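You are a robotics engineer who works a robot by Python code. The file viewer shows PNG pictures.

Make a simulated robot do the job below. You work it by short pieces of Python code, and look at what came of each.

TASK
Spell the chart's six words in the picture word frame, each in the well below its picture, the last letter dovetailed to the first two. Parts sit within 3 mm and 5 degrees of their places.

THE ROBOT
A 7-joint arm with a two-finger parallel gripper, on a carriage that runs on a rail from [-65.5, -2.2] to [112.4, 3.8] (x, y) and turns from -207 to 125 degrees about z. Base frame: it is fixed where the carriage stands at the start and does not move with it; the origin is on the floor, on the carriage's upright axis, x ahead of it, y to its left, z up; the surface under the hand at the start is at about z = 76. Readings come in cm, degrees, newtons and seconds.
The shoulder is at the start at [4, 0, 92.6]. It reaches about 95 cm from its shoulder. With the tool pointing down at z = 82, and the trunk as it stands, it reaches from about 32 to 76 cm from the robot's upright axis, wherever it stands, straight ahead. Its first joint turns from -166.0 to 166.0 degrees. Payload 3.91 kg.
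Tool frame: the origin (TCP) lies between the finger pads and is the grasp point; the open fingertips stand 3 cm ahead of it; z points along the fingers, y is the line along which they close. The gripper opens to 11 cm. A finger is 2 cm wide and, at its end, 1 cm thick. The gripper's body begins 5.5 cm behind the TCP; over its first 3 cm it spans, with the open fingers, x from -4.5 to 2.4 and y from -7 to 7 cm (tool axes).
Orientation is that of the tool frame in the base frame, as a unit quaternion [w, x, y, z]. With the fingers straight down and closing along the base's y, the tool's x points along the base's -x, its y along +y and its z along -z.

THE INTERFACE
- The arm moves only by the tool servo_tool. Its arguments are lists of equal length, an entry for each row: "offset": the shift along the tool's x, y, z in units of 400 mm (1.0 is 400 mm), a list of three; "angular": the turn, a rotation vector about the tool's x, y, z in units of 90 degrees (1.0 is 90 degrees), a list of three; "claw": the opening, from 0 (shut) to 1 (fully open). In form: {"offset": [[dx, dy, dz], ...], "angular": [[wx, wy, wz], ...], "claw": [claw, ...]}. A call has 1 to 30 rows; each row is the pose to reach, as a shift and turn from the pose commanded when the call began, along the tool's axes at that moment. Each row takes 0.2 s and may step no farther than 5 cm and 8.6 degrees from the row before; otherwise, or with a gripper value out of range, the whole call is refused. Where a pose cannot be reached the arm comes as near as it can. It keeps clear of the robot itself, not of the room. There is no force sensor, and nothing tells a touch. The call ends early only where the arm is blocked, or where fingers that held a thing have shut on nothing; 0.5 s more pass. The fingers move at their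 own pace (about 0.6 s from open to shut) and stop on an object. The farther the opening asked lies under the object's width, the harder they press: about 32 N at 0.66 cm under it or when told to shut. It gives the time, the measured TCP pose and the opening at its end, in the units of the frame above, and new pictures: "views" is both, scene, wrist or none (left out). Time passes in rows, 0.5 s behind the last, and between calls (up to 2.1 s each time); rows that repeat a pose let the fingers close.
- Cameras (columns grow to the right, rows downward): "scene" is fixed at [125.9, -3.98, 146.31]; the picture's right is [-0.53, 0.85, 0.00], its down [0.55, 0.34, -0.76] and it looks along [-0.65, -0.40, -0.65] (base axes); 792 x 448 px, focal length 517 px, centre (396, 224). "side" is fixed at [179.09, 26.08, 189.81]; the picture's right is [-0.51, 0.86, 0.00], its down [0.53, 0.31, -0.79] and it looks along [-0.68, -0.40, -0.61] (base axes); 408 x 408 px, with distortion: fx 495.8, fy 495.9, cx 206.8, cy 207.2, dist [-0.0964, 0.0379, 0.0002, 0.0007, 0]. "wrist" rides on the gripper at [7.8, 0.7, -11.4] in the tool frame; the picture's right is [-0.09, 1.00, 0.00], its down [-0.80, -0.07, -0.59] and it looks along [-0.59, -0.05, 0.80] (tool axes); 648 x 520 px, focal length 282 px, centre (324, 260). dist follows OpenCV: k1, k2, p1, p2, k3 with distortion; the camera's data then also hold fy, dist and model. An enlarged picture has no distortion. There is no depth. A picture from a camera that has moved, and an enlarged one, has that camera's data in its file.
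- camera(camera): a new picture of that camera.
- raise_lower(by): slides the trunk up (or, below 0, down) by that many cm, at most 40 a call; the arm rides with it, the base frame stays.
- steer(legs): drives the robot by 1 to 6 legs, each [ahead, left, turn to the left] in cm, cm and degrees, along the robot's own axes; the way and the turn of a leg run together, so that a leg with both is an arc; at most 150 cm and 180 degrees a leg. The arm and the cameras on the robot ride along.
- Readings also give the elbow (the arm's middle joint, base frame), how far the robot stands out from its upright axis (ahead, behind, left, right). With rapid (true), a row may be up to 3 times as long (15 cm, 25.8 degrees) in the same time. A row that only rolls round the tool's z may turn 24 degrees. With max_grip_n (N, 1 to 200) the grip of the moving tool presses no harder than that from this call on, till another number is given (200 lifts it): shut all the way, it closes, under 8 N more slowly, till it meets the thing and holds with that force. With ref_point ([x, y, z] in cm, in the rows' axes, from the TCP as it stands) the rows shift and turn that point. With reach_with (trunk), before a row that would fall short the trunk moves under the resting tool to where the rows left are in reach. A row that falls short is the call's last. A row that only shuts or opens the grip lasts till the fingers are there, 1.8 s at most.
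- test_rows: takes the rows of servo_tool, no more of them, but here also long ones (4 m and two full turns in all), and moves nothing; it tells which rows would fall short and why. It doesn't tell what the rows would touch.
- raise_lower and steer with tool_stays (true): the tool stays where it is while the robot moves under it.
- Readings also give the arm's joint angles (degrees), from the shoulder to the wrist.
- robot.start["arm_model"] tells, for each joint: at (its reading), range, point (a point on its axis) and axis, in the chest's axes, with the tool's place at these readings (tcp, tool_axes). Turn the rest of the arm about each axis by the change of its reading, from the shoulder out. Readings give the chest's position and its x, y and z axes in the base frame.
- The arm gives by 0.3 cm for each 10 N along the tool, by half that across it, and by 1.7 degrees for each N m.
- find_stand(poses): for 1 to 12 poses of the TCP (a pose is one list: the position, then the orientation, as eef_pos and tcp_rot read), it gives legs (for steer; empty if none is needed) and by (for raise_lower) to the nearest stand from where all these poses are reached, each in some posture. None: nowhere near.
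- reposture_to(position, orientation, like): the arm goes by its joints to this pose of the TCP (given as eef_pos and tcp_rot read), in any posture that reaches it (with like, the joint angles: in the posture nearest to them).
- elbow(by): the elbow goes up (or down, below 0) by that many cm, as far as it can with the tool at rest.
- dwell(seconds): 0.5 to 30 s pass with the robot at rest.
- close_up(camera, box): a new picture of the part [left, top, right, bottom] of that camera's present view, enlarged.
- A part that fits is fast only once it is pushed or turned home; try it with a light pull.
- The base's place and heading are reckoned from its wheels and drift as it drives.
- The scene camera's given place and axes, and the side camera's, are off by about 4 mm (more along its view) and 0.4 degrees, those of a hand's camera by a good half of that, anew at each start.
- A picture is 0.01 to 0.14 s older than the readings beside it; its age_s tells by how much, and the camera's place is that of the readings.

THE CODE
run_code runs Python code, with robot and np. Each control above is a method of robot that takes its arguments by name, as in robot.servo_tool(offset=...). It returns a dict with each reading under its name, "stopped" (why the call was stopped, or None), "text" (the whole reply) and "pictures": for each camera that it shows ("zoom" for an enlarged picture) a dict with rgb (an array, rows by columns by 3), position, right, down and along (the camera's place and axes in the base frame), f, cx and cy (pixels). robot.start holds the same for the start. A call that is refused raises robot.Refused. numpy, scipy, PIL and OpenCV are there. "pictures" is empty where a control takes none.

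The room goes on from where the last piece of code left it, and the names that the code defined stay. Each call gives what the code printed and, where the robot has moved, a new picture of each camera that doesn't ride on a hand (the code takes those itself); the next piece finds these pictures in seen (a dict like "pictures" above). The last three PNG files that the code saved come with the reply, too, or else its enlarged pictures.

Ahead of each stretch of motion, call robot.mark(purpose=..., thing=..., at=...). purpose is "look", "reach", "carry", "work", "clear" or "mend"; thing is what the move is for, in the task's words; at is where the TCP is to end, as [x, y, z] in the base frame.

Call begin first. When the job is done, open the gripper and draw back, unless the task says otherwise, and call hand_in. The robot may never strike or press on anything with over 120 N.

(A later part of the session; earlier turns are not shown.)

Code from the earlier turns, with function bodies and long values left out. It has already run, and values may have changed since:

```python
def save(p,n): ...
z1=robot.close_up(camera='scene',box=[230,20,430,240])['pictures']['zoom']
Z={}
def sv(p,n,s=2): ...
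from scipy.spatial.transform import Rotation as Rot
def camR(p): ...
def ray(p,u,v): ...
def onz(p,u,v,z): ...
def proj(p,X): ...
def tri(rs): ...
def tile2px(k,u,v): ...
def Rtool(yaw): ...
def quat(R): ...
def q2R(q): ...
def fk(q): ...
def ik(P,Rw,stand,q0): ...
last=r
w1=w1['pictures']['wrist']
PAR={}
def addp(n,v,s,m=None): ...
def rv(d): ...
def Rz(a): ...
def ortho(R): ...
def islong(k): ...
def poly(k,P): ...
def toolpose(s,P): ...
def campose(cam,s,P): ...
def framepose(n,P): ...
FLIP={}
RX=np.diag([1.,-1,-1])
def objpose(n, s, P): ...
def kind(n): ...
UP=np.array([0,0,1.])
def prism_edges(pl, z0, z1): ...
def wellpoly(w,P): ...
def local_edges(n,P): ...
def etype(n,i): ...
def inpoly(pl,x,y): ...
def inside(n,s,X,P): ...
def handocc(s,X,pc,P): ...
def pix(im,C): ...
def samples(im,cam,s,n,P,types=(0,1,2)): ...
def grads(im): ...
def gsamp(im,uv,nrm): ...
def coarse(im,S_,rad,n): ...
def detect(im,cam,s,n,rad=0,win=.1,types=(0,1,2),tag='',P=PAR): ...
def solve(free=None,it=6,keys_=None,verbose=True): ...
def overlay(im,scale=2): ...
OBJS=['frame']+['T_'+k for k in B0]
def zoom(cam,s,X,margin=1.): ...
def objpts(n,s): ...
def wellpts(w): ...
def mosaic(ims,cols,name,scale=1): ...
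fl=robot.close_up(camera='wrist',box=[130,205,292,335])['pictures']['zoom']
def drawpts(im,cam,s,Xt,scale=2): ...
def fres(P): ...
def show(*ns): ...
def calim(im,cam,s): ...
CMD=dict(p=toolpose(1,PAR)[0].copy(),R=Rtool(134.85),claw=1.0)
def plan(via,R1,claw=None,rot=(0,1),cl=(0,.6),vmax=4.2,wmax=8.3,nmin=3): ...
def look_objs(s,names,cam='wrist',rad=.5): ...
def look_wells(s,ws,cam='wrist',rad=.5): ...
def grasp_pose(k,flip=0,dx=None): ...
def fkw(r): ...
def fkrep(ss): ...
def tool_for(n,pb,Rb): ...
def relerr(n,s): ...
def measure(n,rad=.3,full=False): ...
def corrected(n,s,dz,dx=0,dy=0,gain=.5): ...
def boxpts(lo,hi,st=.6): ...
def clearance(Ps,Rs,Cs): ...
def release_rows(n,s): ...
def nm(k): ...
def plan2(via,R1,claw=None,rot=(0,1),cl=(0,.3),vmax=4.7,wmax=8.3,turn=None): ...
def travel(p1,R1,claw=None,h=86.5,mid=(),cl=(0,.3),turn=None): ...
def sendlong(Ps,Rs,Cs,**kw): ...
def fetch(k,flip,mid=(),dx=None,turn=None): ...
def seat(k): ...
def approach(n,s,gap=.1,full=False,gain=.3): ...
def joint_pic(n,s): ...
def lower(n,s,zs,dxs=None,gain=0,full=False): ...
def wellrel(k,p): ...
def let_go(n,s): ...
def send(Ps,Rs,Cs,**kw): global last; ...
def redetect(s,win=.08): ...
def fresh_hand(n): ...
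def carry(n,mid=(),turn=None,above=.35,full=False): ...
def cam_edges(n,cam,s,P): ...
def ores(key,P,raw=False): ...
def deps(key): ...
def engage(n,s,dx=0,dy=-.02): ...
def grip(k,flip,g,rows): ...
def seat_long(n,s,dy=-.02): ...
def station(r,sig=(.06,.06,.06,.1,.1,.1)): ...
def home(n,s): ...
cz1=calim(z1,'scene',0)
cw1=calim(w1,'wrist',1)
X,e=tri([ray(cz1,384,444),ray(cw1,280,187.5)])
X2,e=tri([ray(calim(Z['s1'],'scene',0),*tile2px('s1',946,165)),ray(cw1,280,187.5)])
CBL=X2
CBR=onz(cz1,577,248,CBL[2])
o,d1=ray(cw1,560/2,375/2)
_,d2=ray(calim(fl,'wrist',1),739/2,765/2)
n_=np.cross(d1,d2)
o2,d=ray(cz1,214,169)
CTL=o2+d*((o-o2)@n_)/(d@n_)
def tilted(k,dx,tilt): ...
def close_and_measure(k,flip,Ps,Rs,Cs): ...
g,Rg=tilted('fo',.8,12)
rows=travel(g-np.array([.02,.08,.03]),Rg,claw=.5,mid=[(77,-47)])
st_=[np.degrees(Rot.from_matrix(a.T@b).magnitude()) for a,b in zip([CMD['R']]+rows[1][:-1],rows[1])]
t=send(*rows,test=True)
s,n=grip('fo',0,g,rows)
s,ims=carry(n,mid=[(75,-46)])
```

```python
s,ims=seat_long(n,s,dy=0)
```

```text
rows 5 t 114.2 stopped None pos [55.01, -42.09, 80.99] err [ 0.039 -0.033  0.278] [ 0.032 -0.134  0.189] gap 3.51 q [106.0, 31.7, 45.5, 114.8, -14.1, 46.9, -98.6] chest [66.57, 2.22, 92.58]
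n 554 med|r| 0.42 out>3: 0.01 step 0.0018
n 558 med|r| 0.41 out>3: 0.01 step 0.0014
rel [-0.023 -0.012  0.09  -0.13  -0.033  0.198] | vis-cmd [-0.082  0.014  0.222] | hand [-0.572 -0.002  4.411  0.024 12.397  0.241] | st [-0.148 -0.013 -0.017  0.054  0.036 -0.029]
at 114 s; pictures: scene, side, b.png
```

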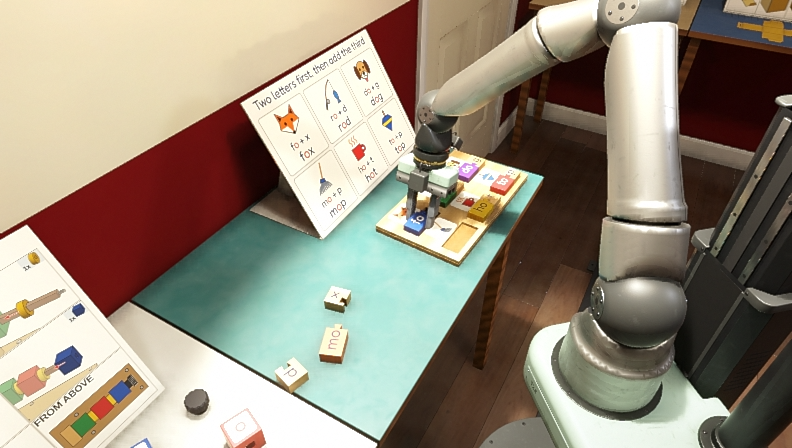

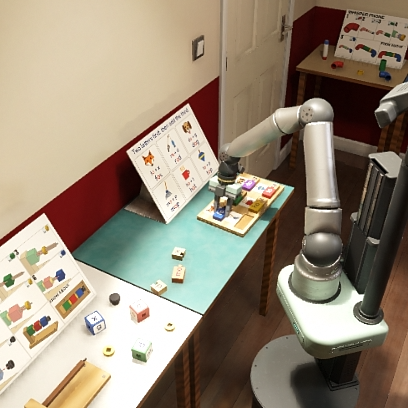

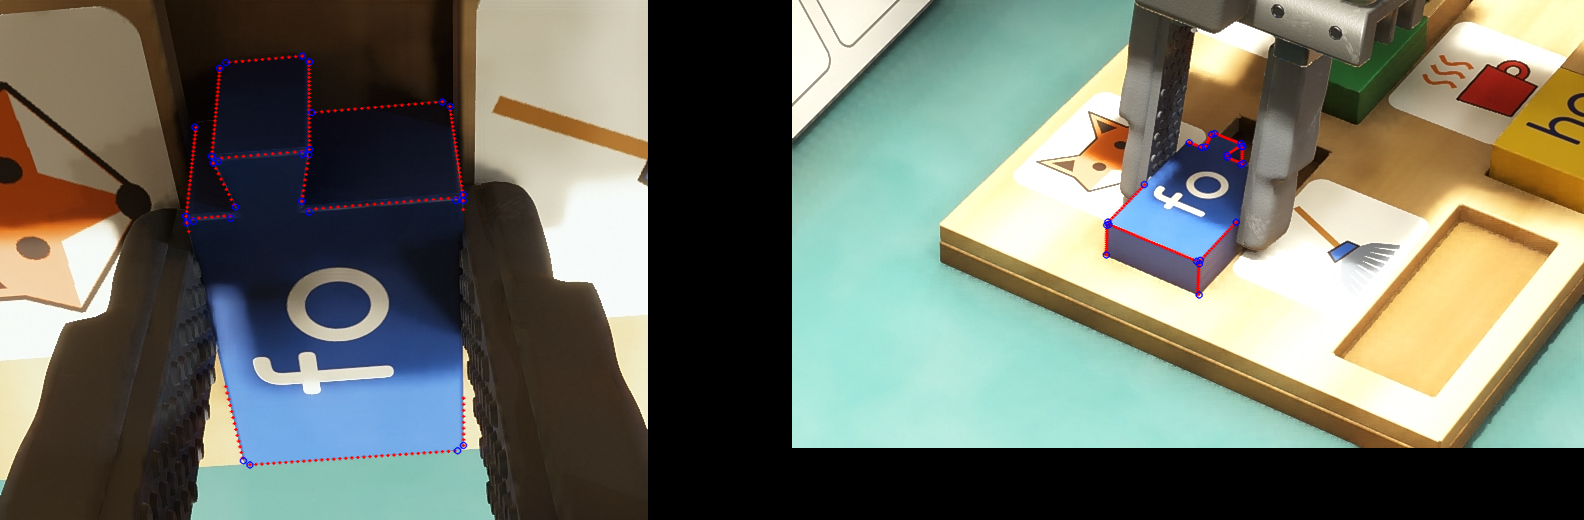

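```python
s,ims=let_go(n,s)
BIAS=np.array([.03,.06,.1]); BIAS_W=np.array([.08,.05,-.05])
g,rows=fetch('x',180)
s,n=grip('x',180,g,rows)
s,ims=carry(n,turn=-1,above=.3); joint_pic(n,s)
```

```text
rows 1 t 114.9 stopped None pos [55.01, -42.04, 80.97] err [0.039 0.017 0.116] [ 0.033 -0.02   0.188] gap 5.51 q [106.0, 31.6, 45.5, 114.9, -14.1, 46.8, -98.6] chest [66.56, 2.2, 92.57]
n 504 med|r| 0.40 out>3: 0.01 step 0.0002
W_fo rel [-0.028 -0.016  0.086 -0.004 -0.021  0.247]
chart clearance (np.float64(11.46), 0) rows 15
every row is in reach
rows 16 t 119.3 stopped None pos [80.28, -44.55, 79.94] err [0.034 0.003 0.123] [ 0.361 -0.282 -0.123] gap 3.52 q [54.9, 27.3, 28.7, 115.3, -18.8, 42.1, 16.2] chest [66.56, 2.2, 92.61]
n 118 med|r| 0.32 out>3: 0.00 step 0.0003
H_x [ 0.092 -0.004  4.186  0.142 -0.406 -0.08 ] +- [0.011 0.007 0.021 0.144 0.166 0.126]
st48 [-0.036  0.04  -0.006 -0.064  0.038  0.076] +- [0.009 0.009 0.017 0.084 0.055 0.033]
vis-cmd [-0.002  0.05   0.132]
chart clearance (np.float64(12.69), 8) rows 18
every row is in reach
rows 18 t 123.4 stopped None pos [51.86, -42.13, 83.6] err [ 0.083 -0.115  0.144] [ 0.033  0.06  -0.143] gap 3.52 q [70.7, 20.7, 2.9, 114.1, -0.8, 45.3, 68.9] chest [66.57, 2.21, 92.59]
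n 582 med|r| 0.37 out>3: 0.01 step 0.0003
n 582 med|r| 0.34 out>3: 0.01 step 0.0011
rel [ 0.066  0.169  2.781 -0.102 -0.118 -0.072] | vis-cmd [ 0.024 -0.12   0.181] | hand [ 0.087 -0.004  4.199  0.231 -0.503 -0.069] | st [ 0.029 -0.041  0.023 -0.019 -0.04   0.082]
at 123 s; pictures: scene, side, c.png, b.png, a.png
```

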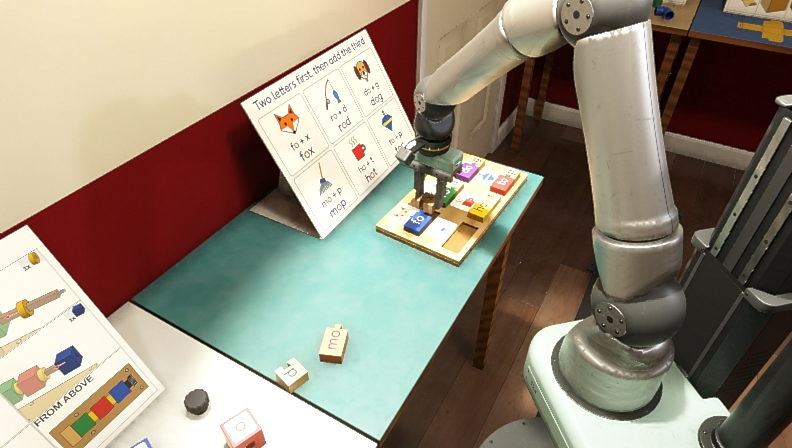

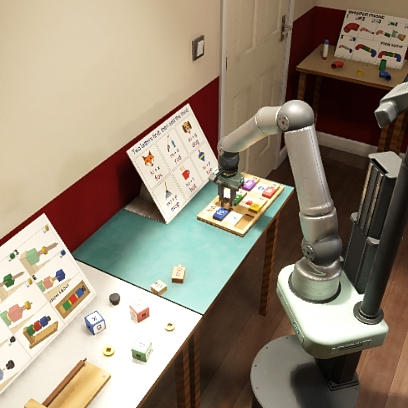

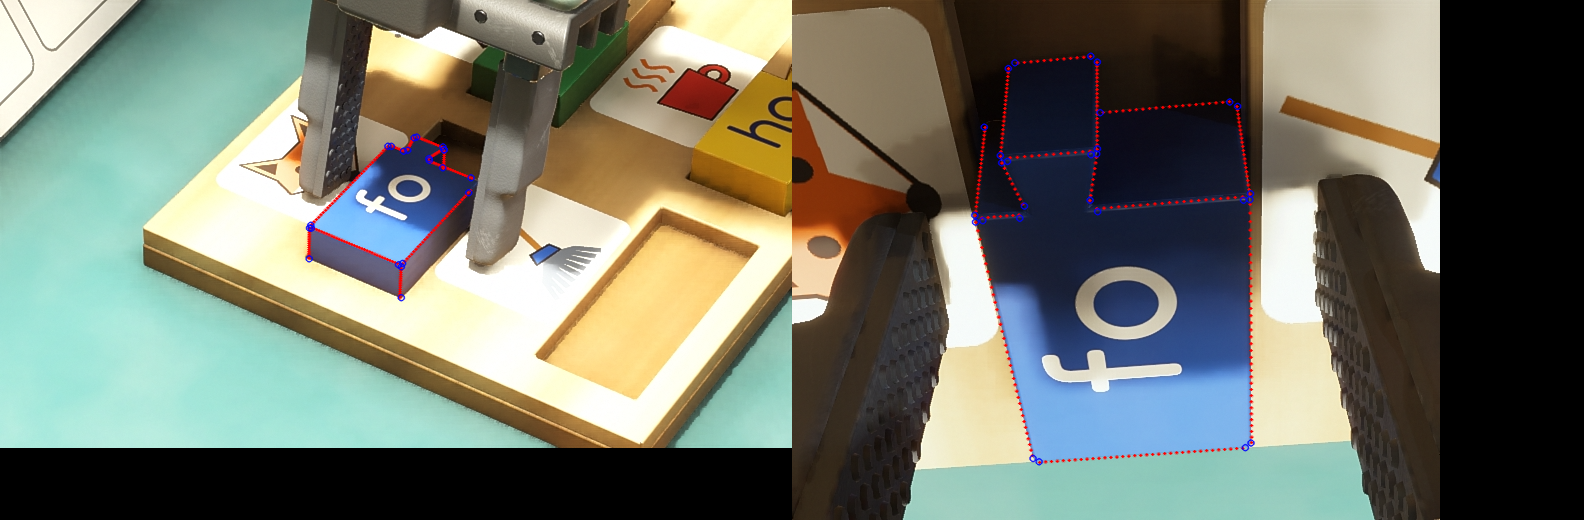

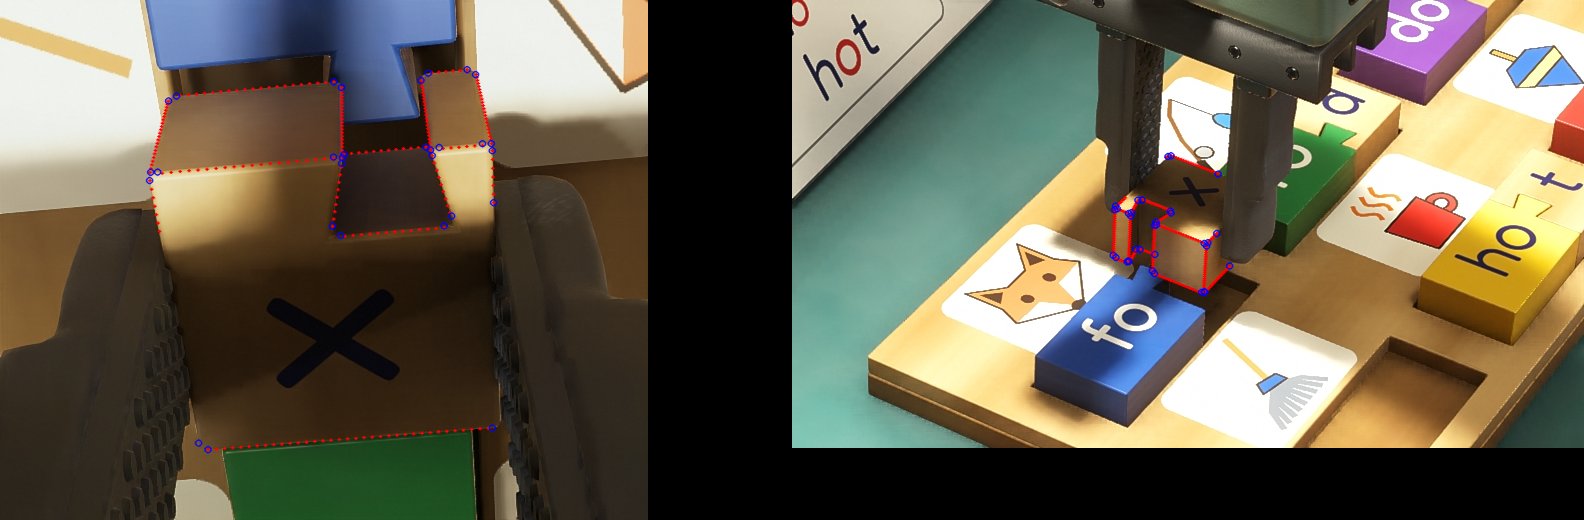

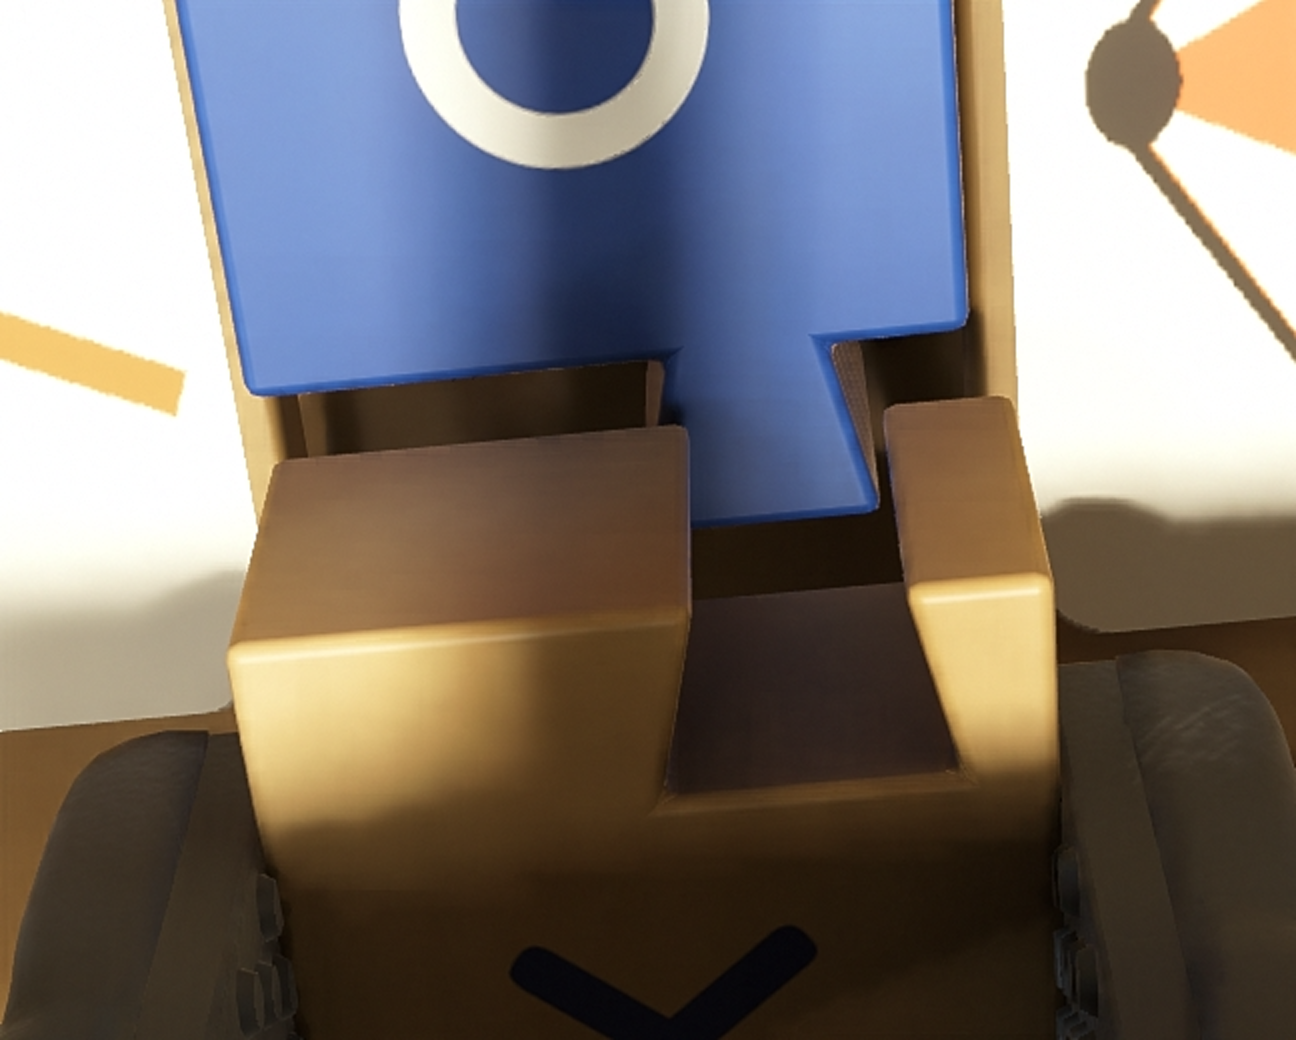

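```python
s,ims=approach(n,s,gap=.2,gain=0)
e=relerr(n,s)
if abs(e[0])<.1 and abs(e[1])<.07:
    s,ok=engage(n,s,dx=-.01,dy=0)
    if ok: s,ims=home(n,s)
else: joint_pic(n,s)
```

```text
rows 2 t 124.1 stopped None pos [51.71, -41.87, 83.26] err [-0.137 -0.022  0.122] [ 0.148  0.059 -0.143] gap 3.52 q [70.6, 20.8, 2.9, 114.7, -0.8, 44.6, 68.9] chest [66.56, 2.2, 92.59]
n 666 med|r| 0.33 out>3: 0.01 step 0.0020
n 670 med|r| 0.33 out>3: 0.01 step 0.0015
rel [-0.006 -0.052  2.408 -0.204 -0.188 -0.189] | vis-cmd [ 0.031 -0.074  0.12 ] | hand [ 0.088 -0.005  4.194  0.272 -0.564 -0.02 ] | st [ 0.026 -0.012  0.015 -0.073 -0.03   0.013]
rows 3 t 125.0 stopped None pos [51.81, -41.8, 82.71] err [-0.04   0.1    0.167] [ 0.146 -0.056 -0.142] gap 3.52 q [70.6, 21.4, 2.8, 115.0, -0.8, 43.7, 68.9] chest [66.56, 2.2, 92.59]
n 740 med|r| 0.35 out>3: 0.01 step 0.0003
n 742 med|r| 0.33 out>3: 0.01 step 0.0012
rel [ 0.012 -0.054  1.769 -0.244 -0.118 -0.228] | vis-cmd [ 0.002 -0.019  0.075] | hand [ 0.088 -0.006  4.193  0.293 -0.627 -0.003] | st [ 0.021 -0.054 -0.025 -0.056 -0.049 -0.009]
rows 5 t 126.2 stopped None pos [51.79, -41.94, 80.95] err [-0.071  0.006  0.36 ] [ 0.033  0.06  -0.143] gap 3.52 q [70.2, 23.2, 2.4, 115.7, -0.8, 41.0, 68.9] chest [66.58, 2.24, 92.61]
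n 792 med|r| 0.33 out>3: 0.01 step 0.0016
n 792 med|r| 0.32 out>3: 0.01 step 0.0010
rel [-0.021 -0.035  0.084 -0.081 -0.431 -0.15 ] | vis-cmd [0.038 0.019 0.34 ] | hand [ 0.089 -0.005  4.189  0.267 -0.723 -0.018] | st [ 0.067  0.011 -0.    -0.075  0.054  0.055]
at 126 s; pictures: scene, side, a.png, b.png
```

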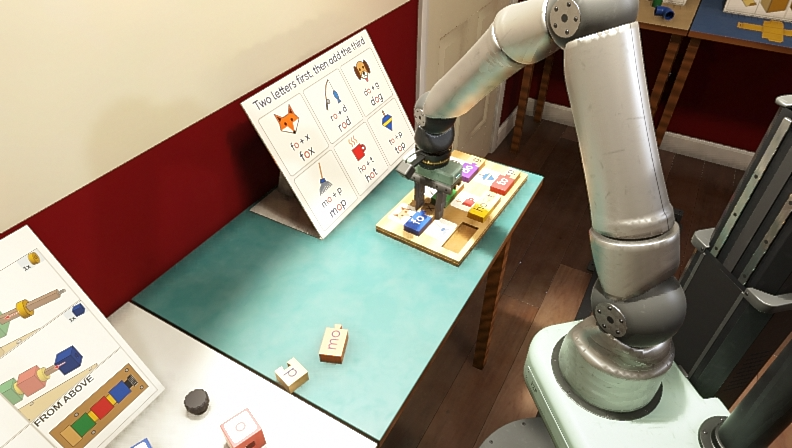

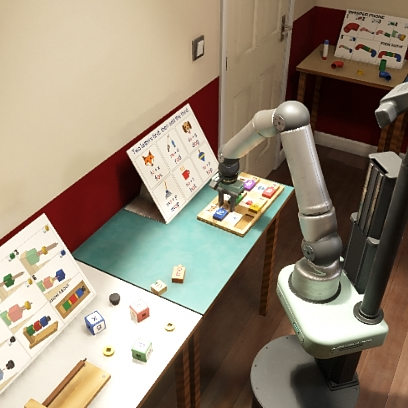

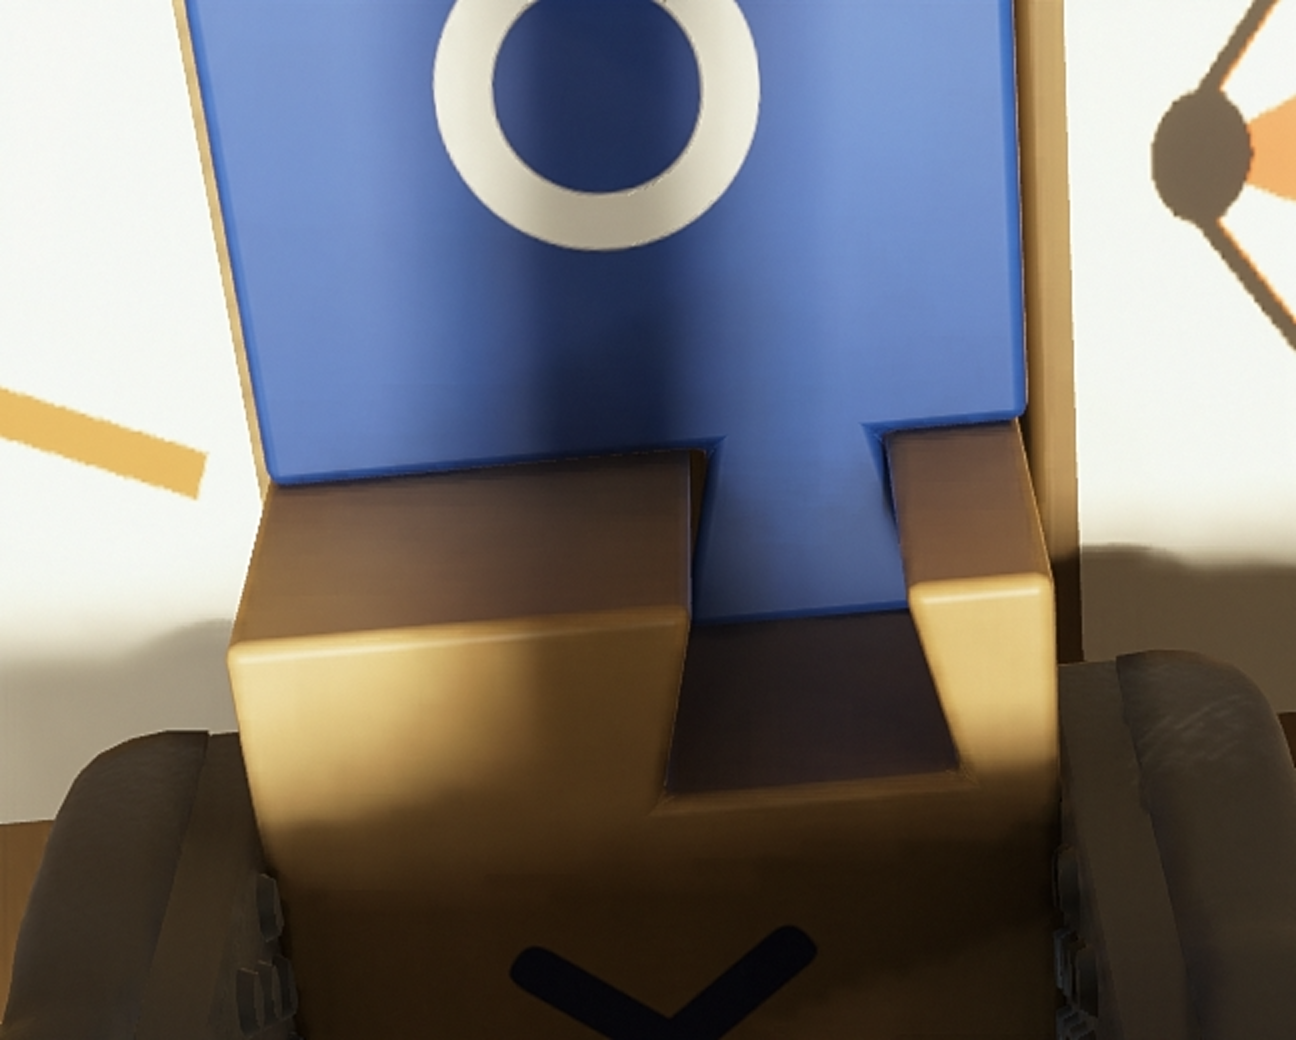

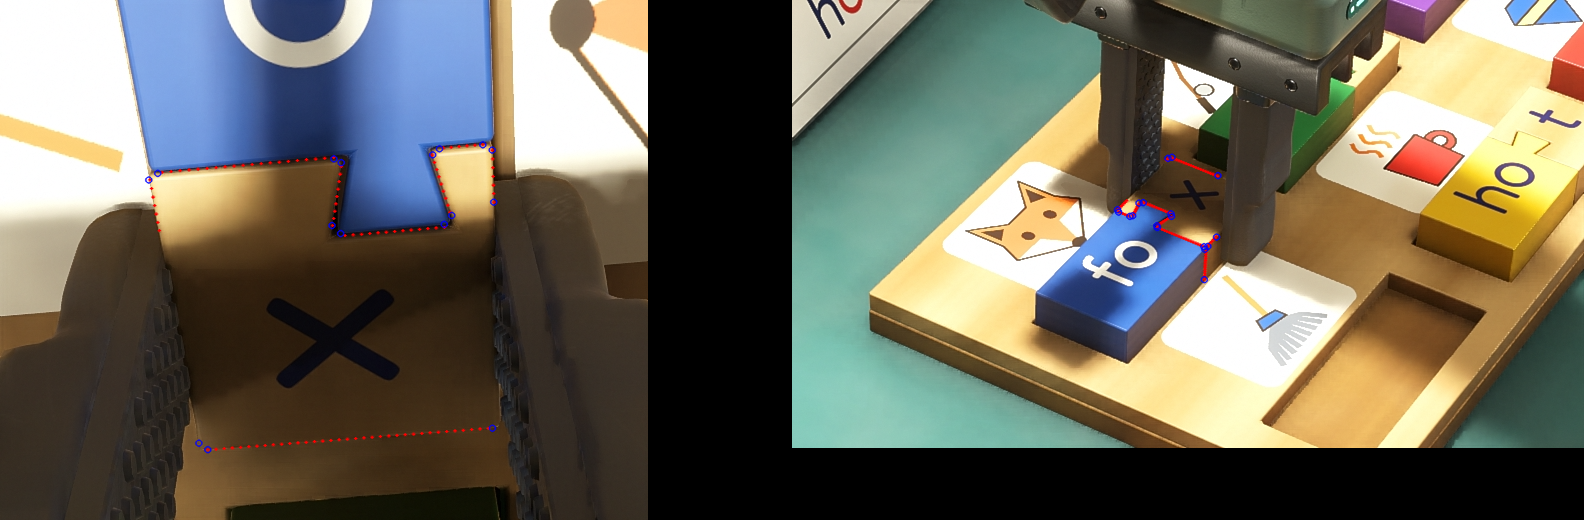

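```python
s,ims=let_go(n,s)
BIAS=np.array([.07,.05,.05]); BIAS_W=np.array([.04,.0,0.])
g,rows=fetch('mo',180)
s,n=grip('mo',180,g,rows)
s,ims=carry(n)
```

```text
rows 1 t 127.0 stopped None pos [51.84, -41.89, 80.92] err [-0.021  0.056  0.07 ] [ 0.033  0.06  -0.028] gap 5.5 q [71.8, 23.1, 4.3, 115.9, -1.9, 41.0, 69.9] chest [66.56, 2.21, 92.61]
n 652 med|r| 0.39 out>3: 0.01 step 0.0010
W_fo rel [-0.037 -0.014  0.082 -0.009 -0.034  0.185]
W_x rel [-0.057 -0.03   0.105  0.005 -0.01   0.021]
chart clearance (np.float64(11.68), 0) rows 15
every row is in reach
rows 16 t 131.1 stopped None pos [88.26, -39.14, 80.05] err [0.109 0.009 0.183] [ 0.136 -0.088  0.152] gap 3.52 q [35.8, 23.0, 19.6, 119.9, -11.8, 39.0, 102.0] chest [66.56, 2.2, 92.63]
n 66 med|r| 0.19 out>3: 0.00 step 0.0006
H_mo [ 0.184  0.005  4.286 -0.064 -0.047  0.303] +- [0.012 0.006 0.017 0.155 0.166 0.077]
st54 [-0.028 -0.004 -0.005 -0.003 -0.002 -0.028] +- [0.008 0.012 0.017 0.096 0.087 0.063]
vis-cmd [ 0.047 -0.003  0.151]
chart clearance (np.float64(18.97), 5) rows 14
every row is in reach
rows 14 t 134.2 stopped None pos [56.42, -33.21, 82.17] err [0.101 0.077 0.04 ] [-0.064 -0.181  0.047] gap 3.52 q [69.2, 10.5, 2.4, 132.9, -0.3, 36.8, 69.1] chest [66.56, 2.2, 92.58]
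n 440 med|r| 0.46 out>3: 0.00 step 0.0006
n 442 med|r| 0.43 out>3: 0.00 step 0.0016
rel [-0.087 -0.072  1.155  0.215  0.181  0.081] | vis-cmd [ 0.119  0.077 -0.029] | hand [ 0.181  0.002  4.29  -0.144 -0.04   0.367] | st [ 0.043 -0.072 -0.011 -0.074  0.011  0.098]
at 134 s; pictures: scene, side, c.png, a.png, b.png
```

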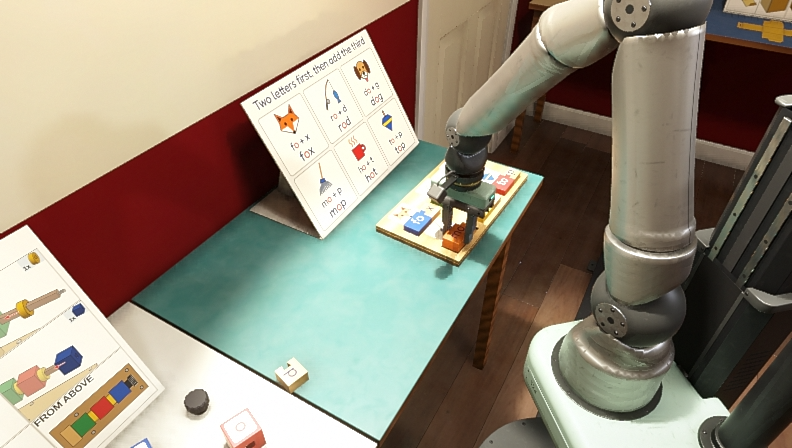

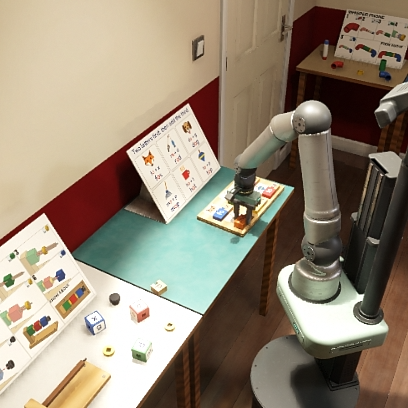

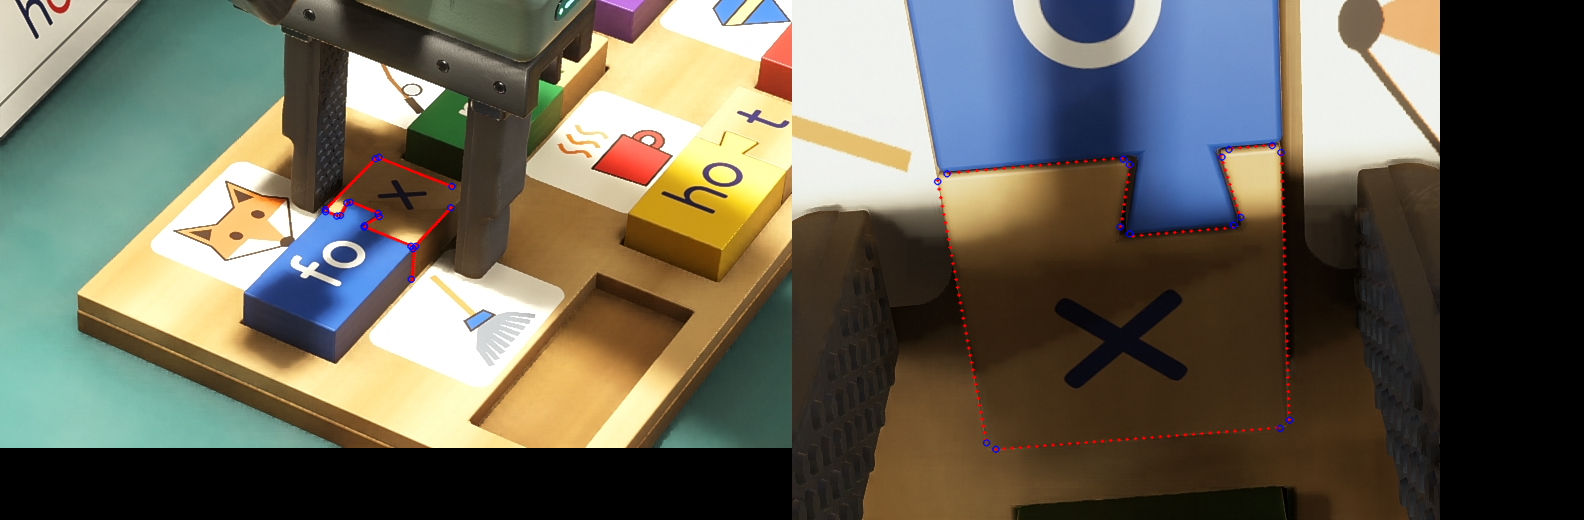

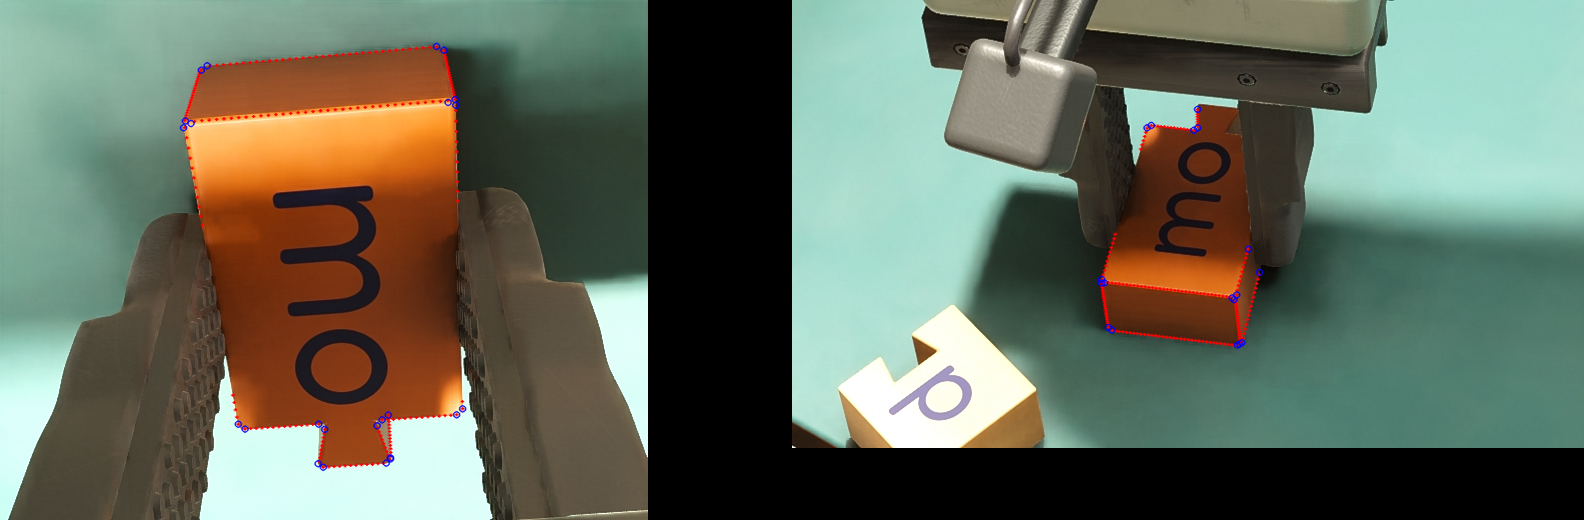

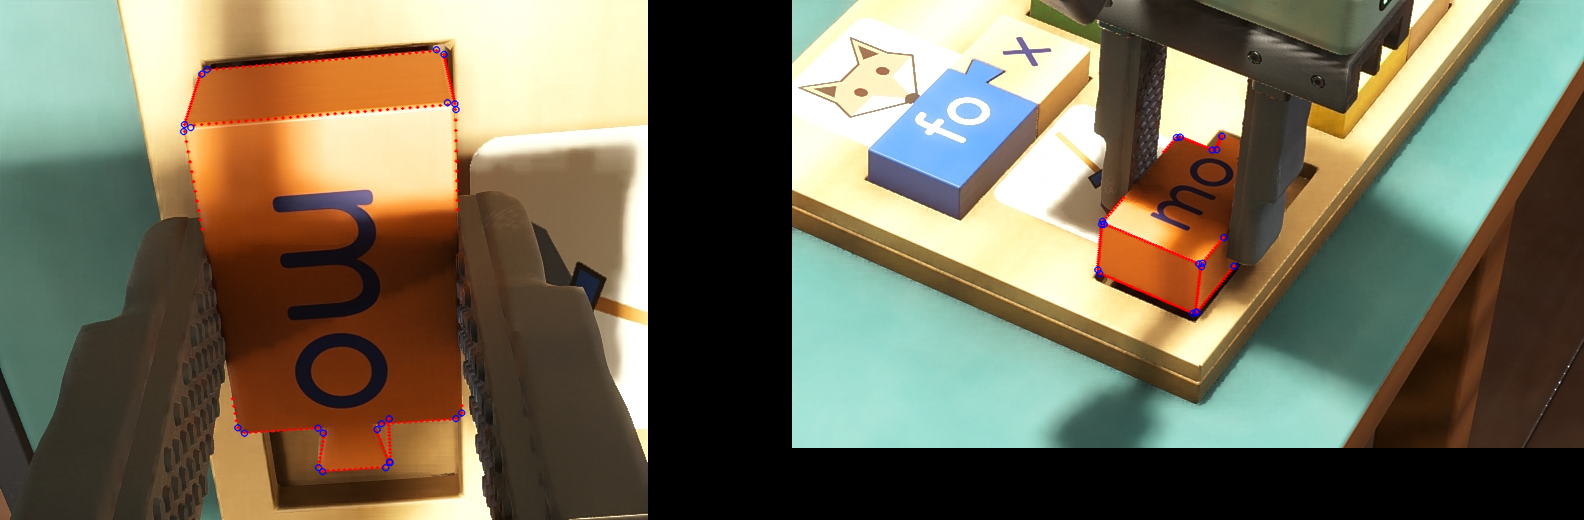

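```python
s,ims=seat_long(n,s,dy=-.01)
im=robot.close_up(camera='scene',box=[190,330,390,445])['pictures']['zoom']; save(im,'a.png')
detect(im,'scene',s,'T_s3',rad=.3); print(np.abs(ores(('scene',s,'T_s3',''),PAR,raw=True)).mean(),PAR['T_s3'])
```

```text
rows 5 t 135.5 stopped None pos [56.16, -33.26, 81.05] err [-0.115  0.093  0.045] [-0.13  -0.234  0.071] gap 3.52 q [69.0, 12.1, 2.2, 133.1, -0.3, 34.9, 69.1] chest [66.56, 2.2, 92.58]
n 514 med|r| 0.43 out>3: 0.00 step 0.0015
n 514 med|r| 0.42 out>3: 0.00 step 0.0010
rel [0.035 0.013 0.065 0.101 0.235 0.072] | vis-cmd [0.036 0.054 0.003] | hand [ 0.182  0.001  4.287 -0.087 -0.007  0.357] | st [ 0.032 -0.001 -0.022 -0.018 -0.012  0.08 ]
0.008477694764500178 [ 96.191 -41.147  76.378]
at 136 s; pictures: scene, side, b.png, a.png
```

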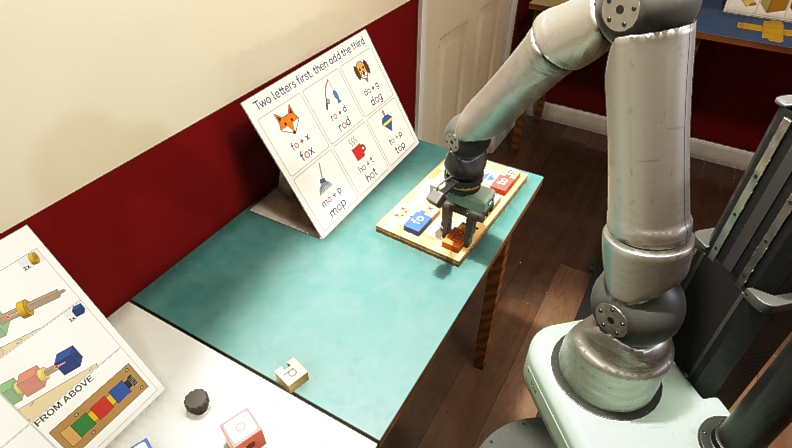

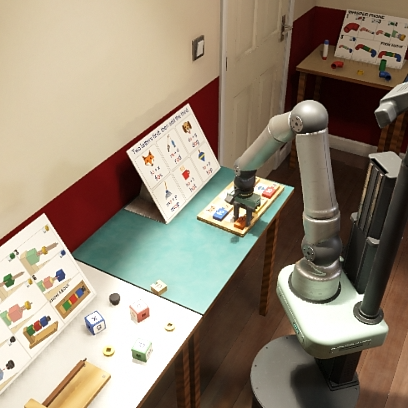

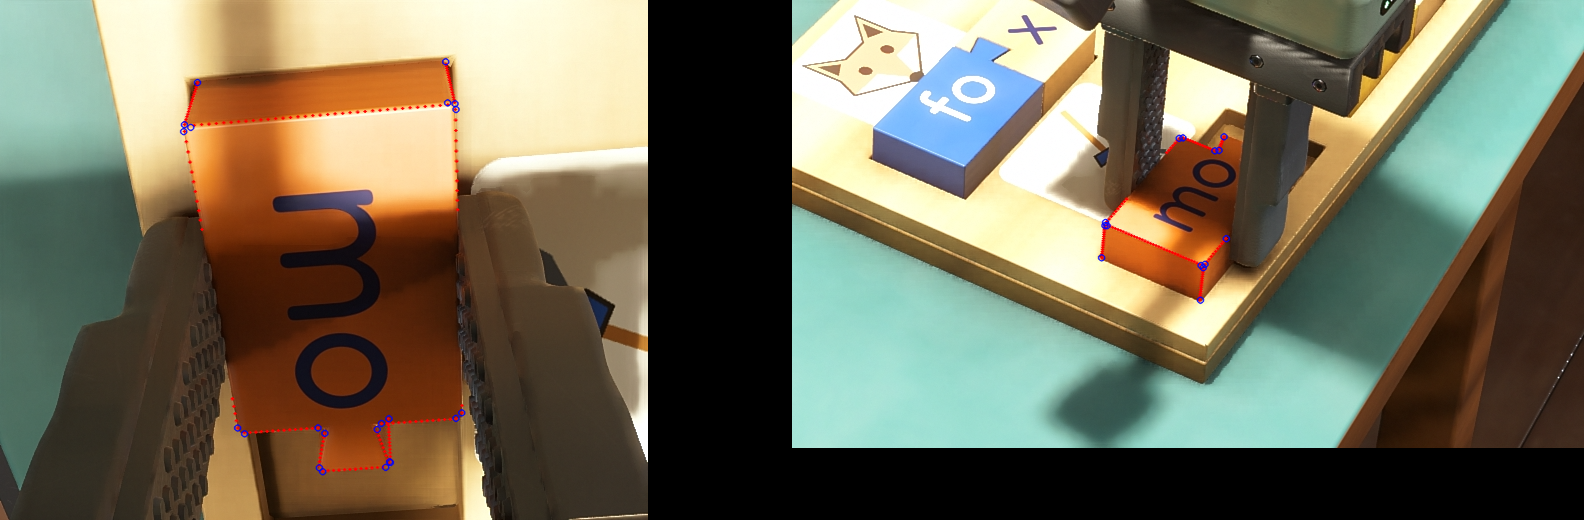

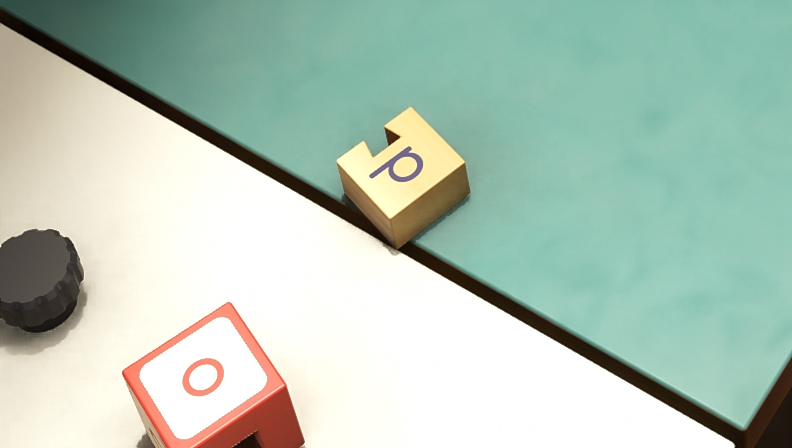

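```python
s,ims=let_go(n,s)
BIAS=np.array([.05,.03,.08]); BIAS_W=np.array([.02,.02,-.02])
g,rows=fetch('s3',0)
s,n=grip('s3',0,g,rows)
s,ims=carry(n,above=.35)
im2=look_objs(s,['W_mo'],cam='scene',rad=.2); solve([n,'st%d'%s,'W_mo']); print(relerr(n,s),relerr('W_mo',s))
mosaic(im2,1,'a.png',2)
```

```text
rows 2 t 136.2 stopped None pos [56.35, -33.21, 80.98] err [ 0.01   0.131 -0.025] [-0.13  -0.234  0.071] gap 5.51 q [69.0, 12.0, 2.2, 133.3, -0.3, 34.8, 69.2] chest [66.56, 2.2, 92.58]
n 516 med|r| 0.41 out>3: 0.00 step 0.0004
W_mo rel [-0.021 -0.025  0.067 -0.007  0.004  0.13 ]
chart clearance (np.float64(18.16), 5) rows 17
every row is in reach
rows 18 t 140.9 stopped None pos [96.25, -41.05, 79.91] err [0.081 0.011 0.073] [-0.071  0.09  -0.024] gap 3.48 q [32.5, 30.6, 26.7, 109.2, -19.1, 44.6, 63.3] chest [66.56, 2.2, 92.64]
n 46 med|r| 0.25 out>3: 0.00 step 0.0002
H_s3 [-0.162 -0.001  4.25  -0.035  0.047  0.003] +- [0.015 0.006 0.023 0.154 0.181 0.108]
st58 [-0.08  -0.028  0.027 -0.002  0.005  0.004] +- [0.036 0.043 0.077 0.099 0.098 0.094]
vis-cmd [0.017 0.084 0.142]
chart clearance (np.float64(18.5), 9) rows 19
every row is in reach
rows 19 t 145.0 stopped None pos [52.11, -33.11, 83.5] err [ 0.15   0.087 -0.041] [-0.08  -0.067  0.232] gap 3.48 q [100.1, 12.3, 29.4, 129.3, -9.1, 40.2, -108.4] chest [66.56, 2.21, 92.61]
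n 644 med|r| 0.39 out>3: 0.00 step 0.0009
n 648 med|r| 0.37 out>3: 0.00 step 0.0016
rel [-0.048 -0.053  2.574  0.138 -0.287  0.413] | vis-cmd [ 0.048  0.088 -0.033] | hand [-0.176 -0.009  4.277 -0.012  0.431 -0.051] | st [-0.086 -0.023  0.023 -0.037 -0.028  0.127]
n 206 med|r| 0.33 out>3: 0.00 step 0.0012
[-0.049 -0.052  2.574  0.138 -0.287  0.413] [-0.02  -0.026  0.07  -0.005 -0.002  0.123]
at 145 s; pictures: scene, side, c.png, b.png, a.png
```

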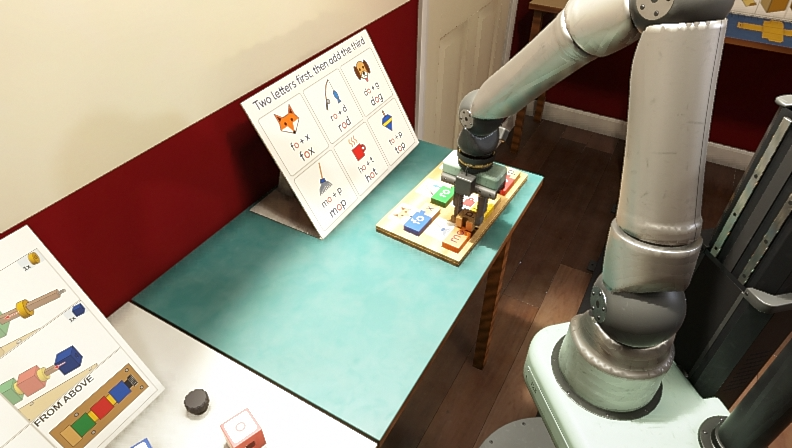

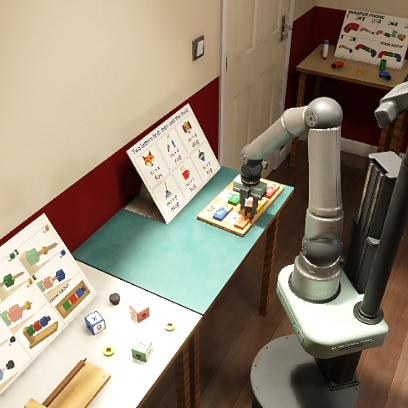

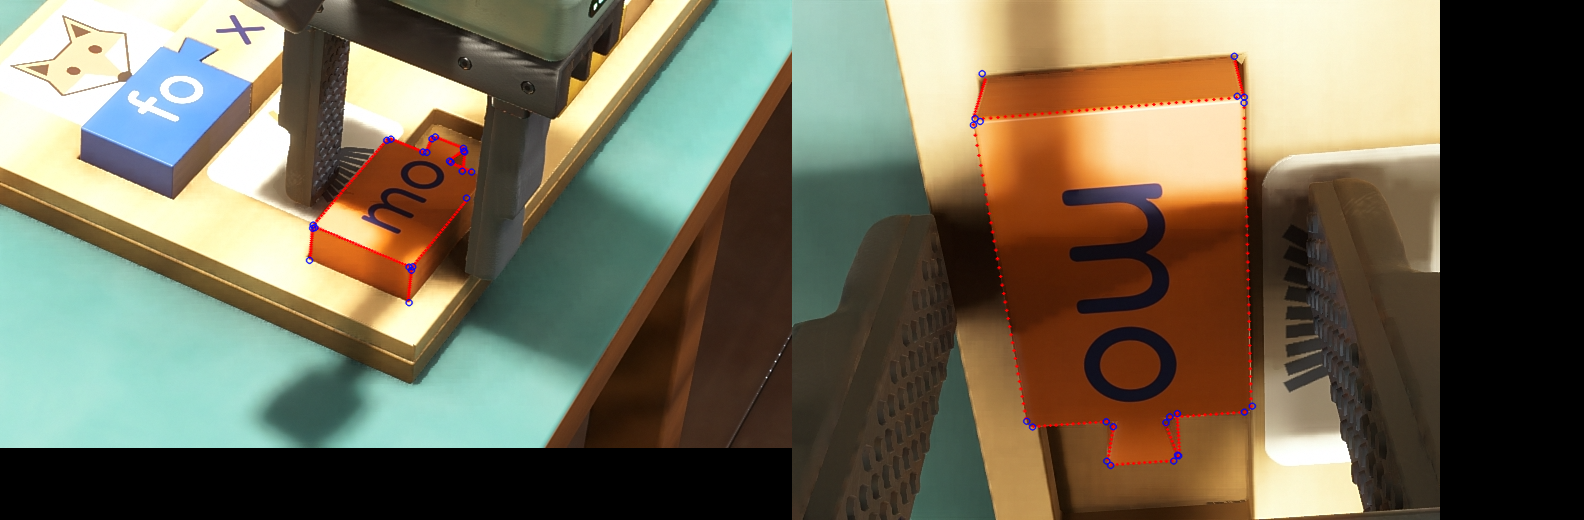

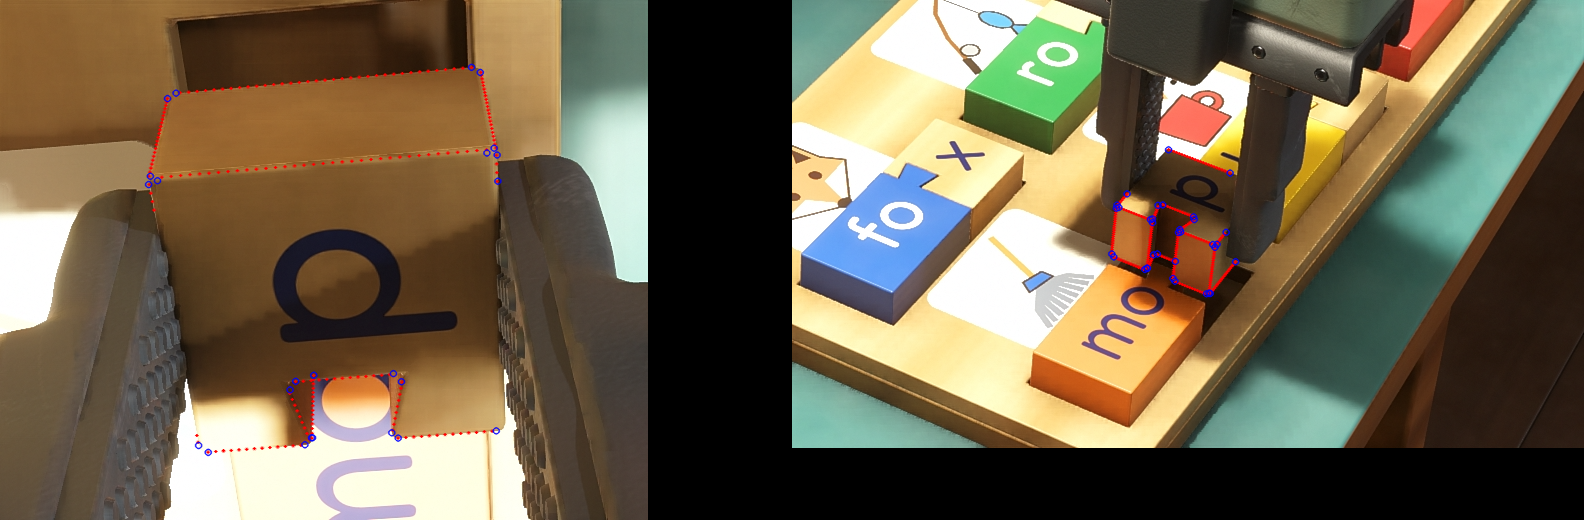

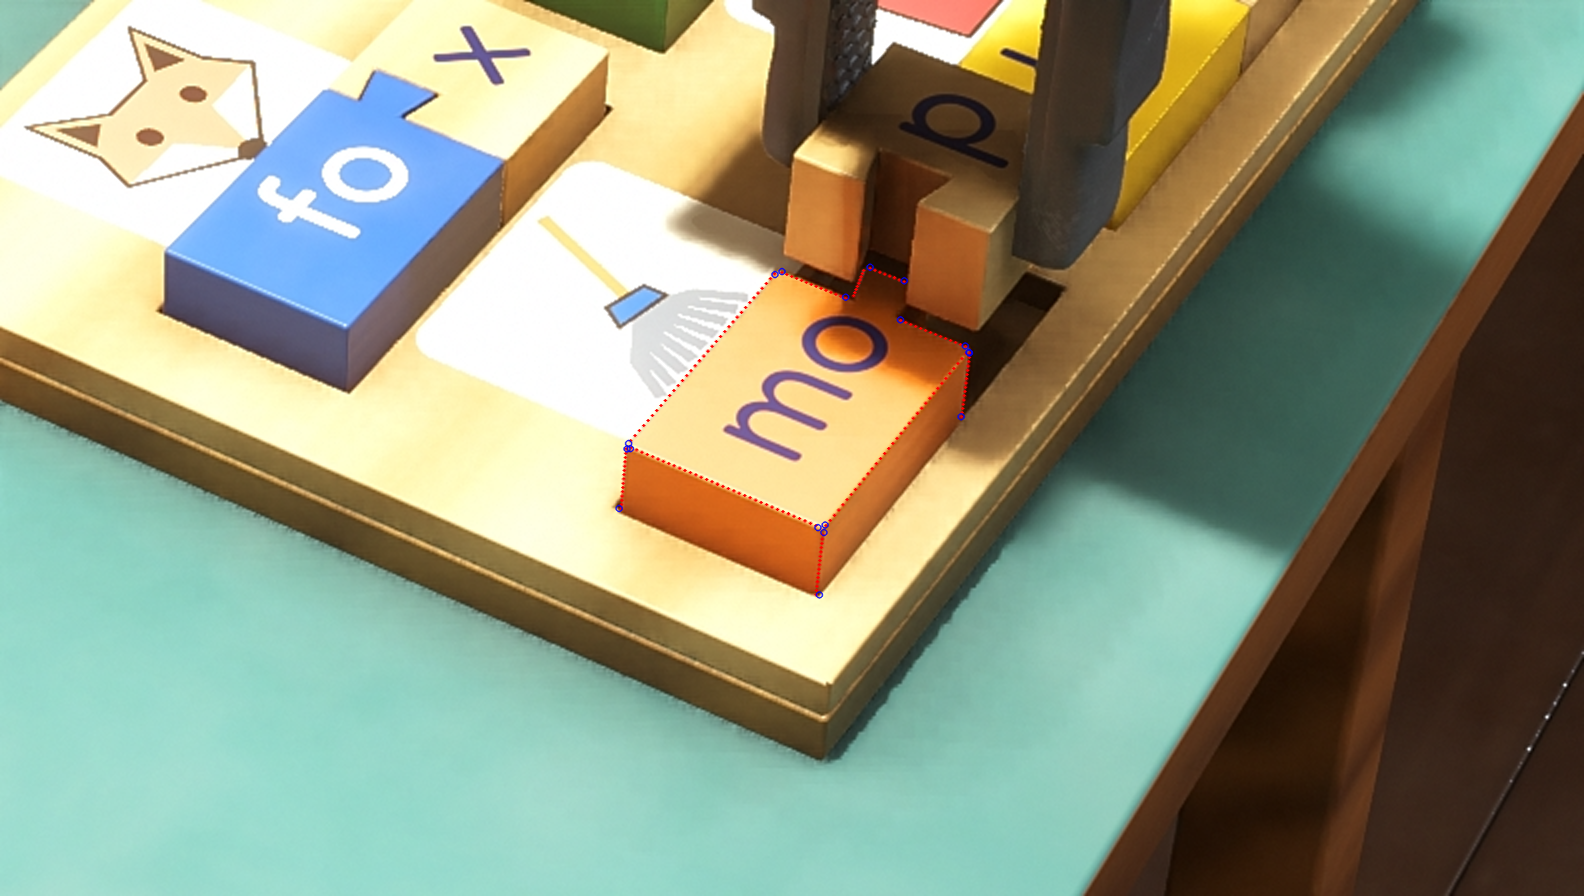

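```python
s,ok=engage(n,s,dx=0,dy=0)
if ok: s,ims=home(n,s)
```

```text
rows 3 t 145.9 stopped None pos [51.92, -33.18, 82.92] err [0.011 0.068 0.14 ] [-0.193  0.049  0.117] gap 3.48 q [99.7, 13.2, 29.0, 129.4, -9.9, 39.2, -107.7] chest [66.56, 2.2, 92.61]
n 778 med|r| 0.37 out>3: 0.00 step 0.0016
n 778 med|r| 0.37 out>3: 0.00 step 0.0003
rel [ 0.072  0.06   1.949  0.198 -0.406  0.269] | vis-cmd [-0.017  0.034  0.1  ] | hand [-0.174 -0.006  4.275 -0.039  0.474 -0.023] | st [-0.054 -0.017 -0.016 -0.007 -0.066  0.127]
rows 5 t 147.3 stopped None pos [52.06, -33.15, 80.91] err [0.078 0.045 0.264] [-0.08  -0.067  0.118] gap 3.48 q [98.2, 15.7, 27.8, 130.4, -12.1, 36.2, -105.7] chest [66.57, 2.22, 92.62]
n 880 med|r| 0.37 out>3: 0.00 step 0.0005
n 892 med|r| 0.37 out>3: 0.00 step 0.0003
rel [-0.032 -0.017  0.069  0.069 -0.228  0.314] | vis-cmd [-0.     0.038  0.352] | hand [-0.175 -0.004  4.273 -0.059  0.367 -0.01 ] | st [-0.127 -0.016  0.061 -0.013 -0.023  0.183]
at 147 s; pictures: scene, side, a.png, b.png
```

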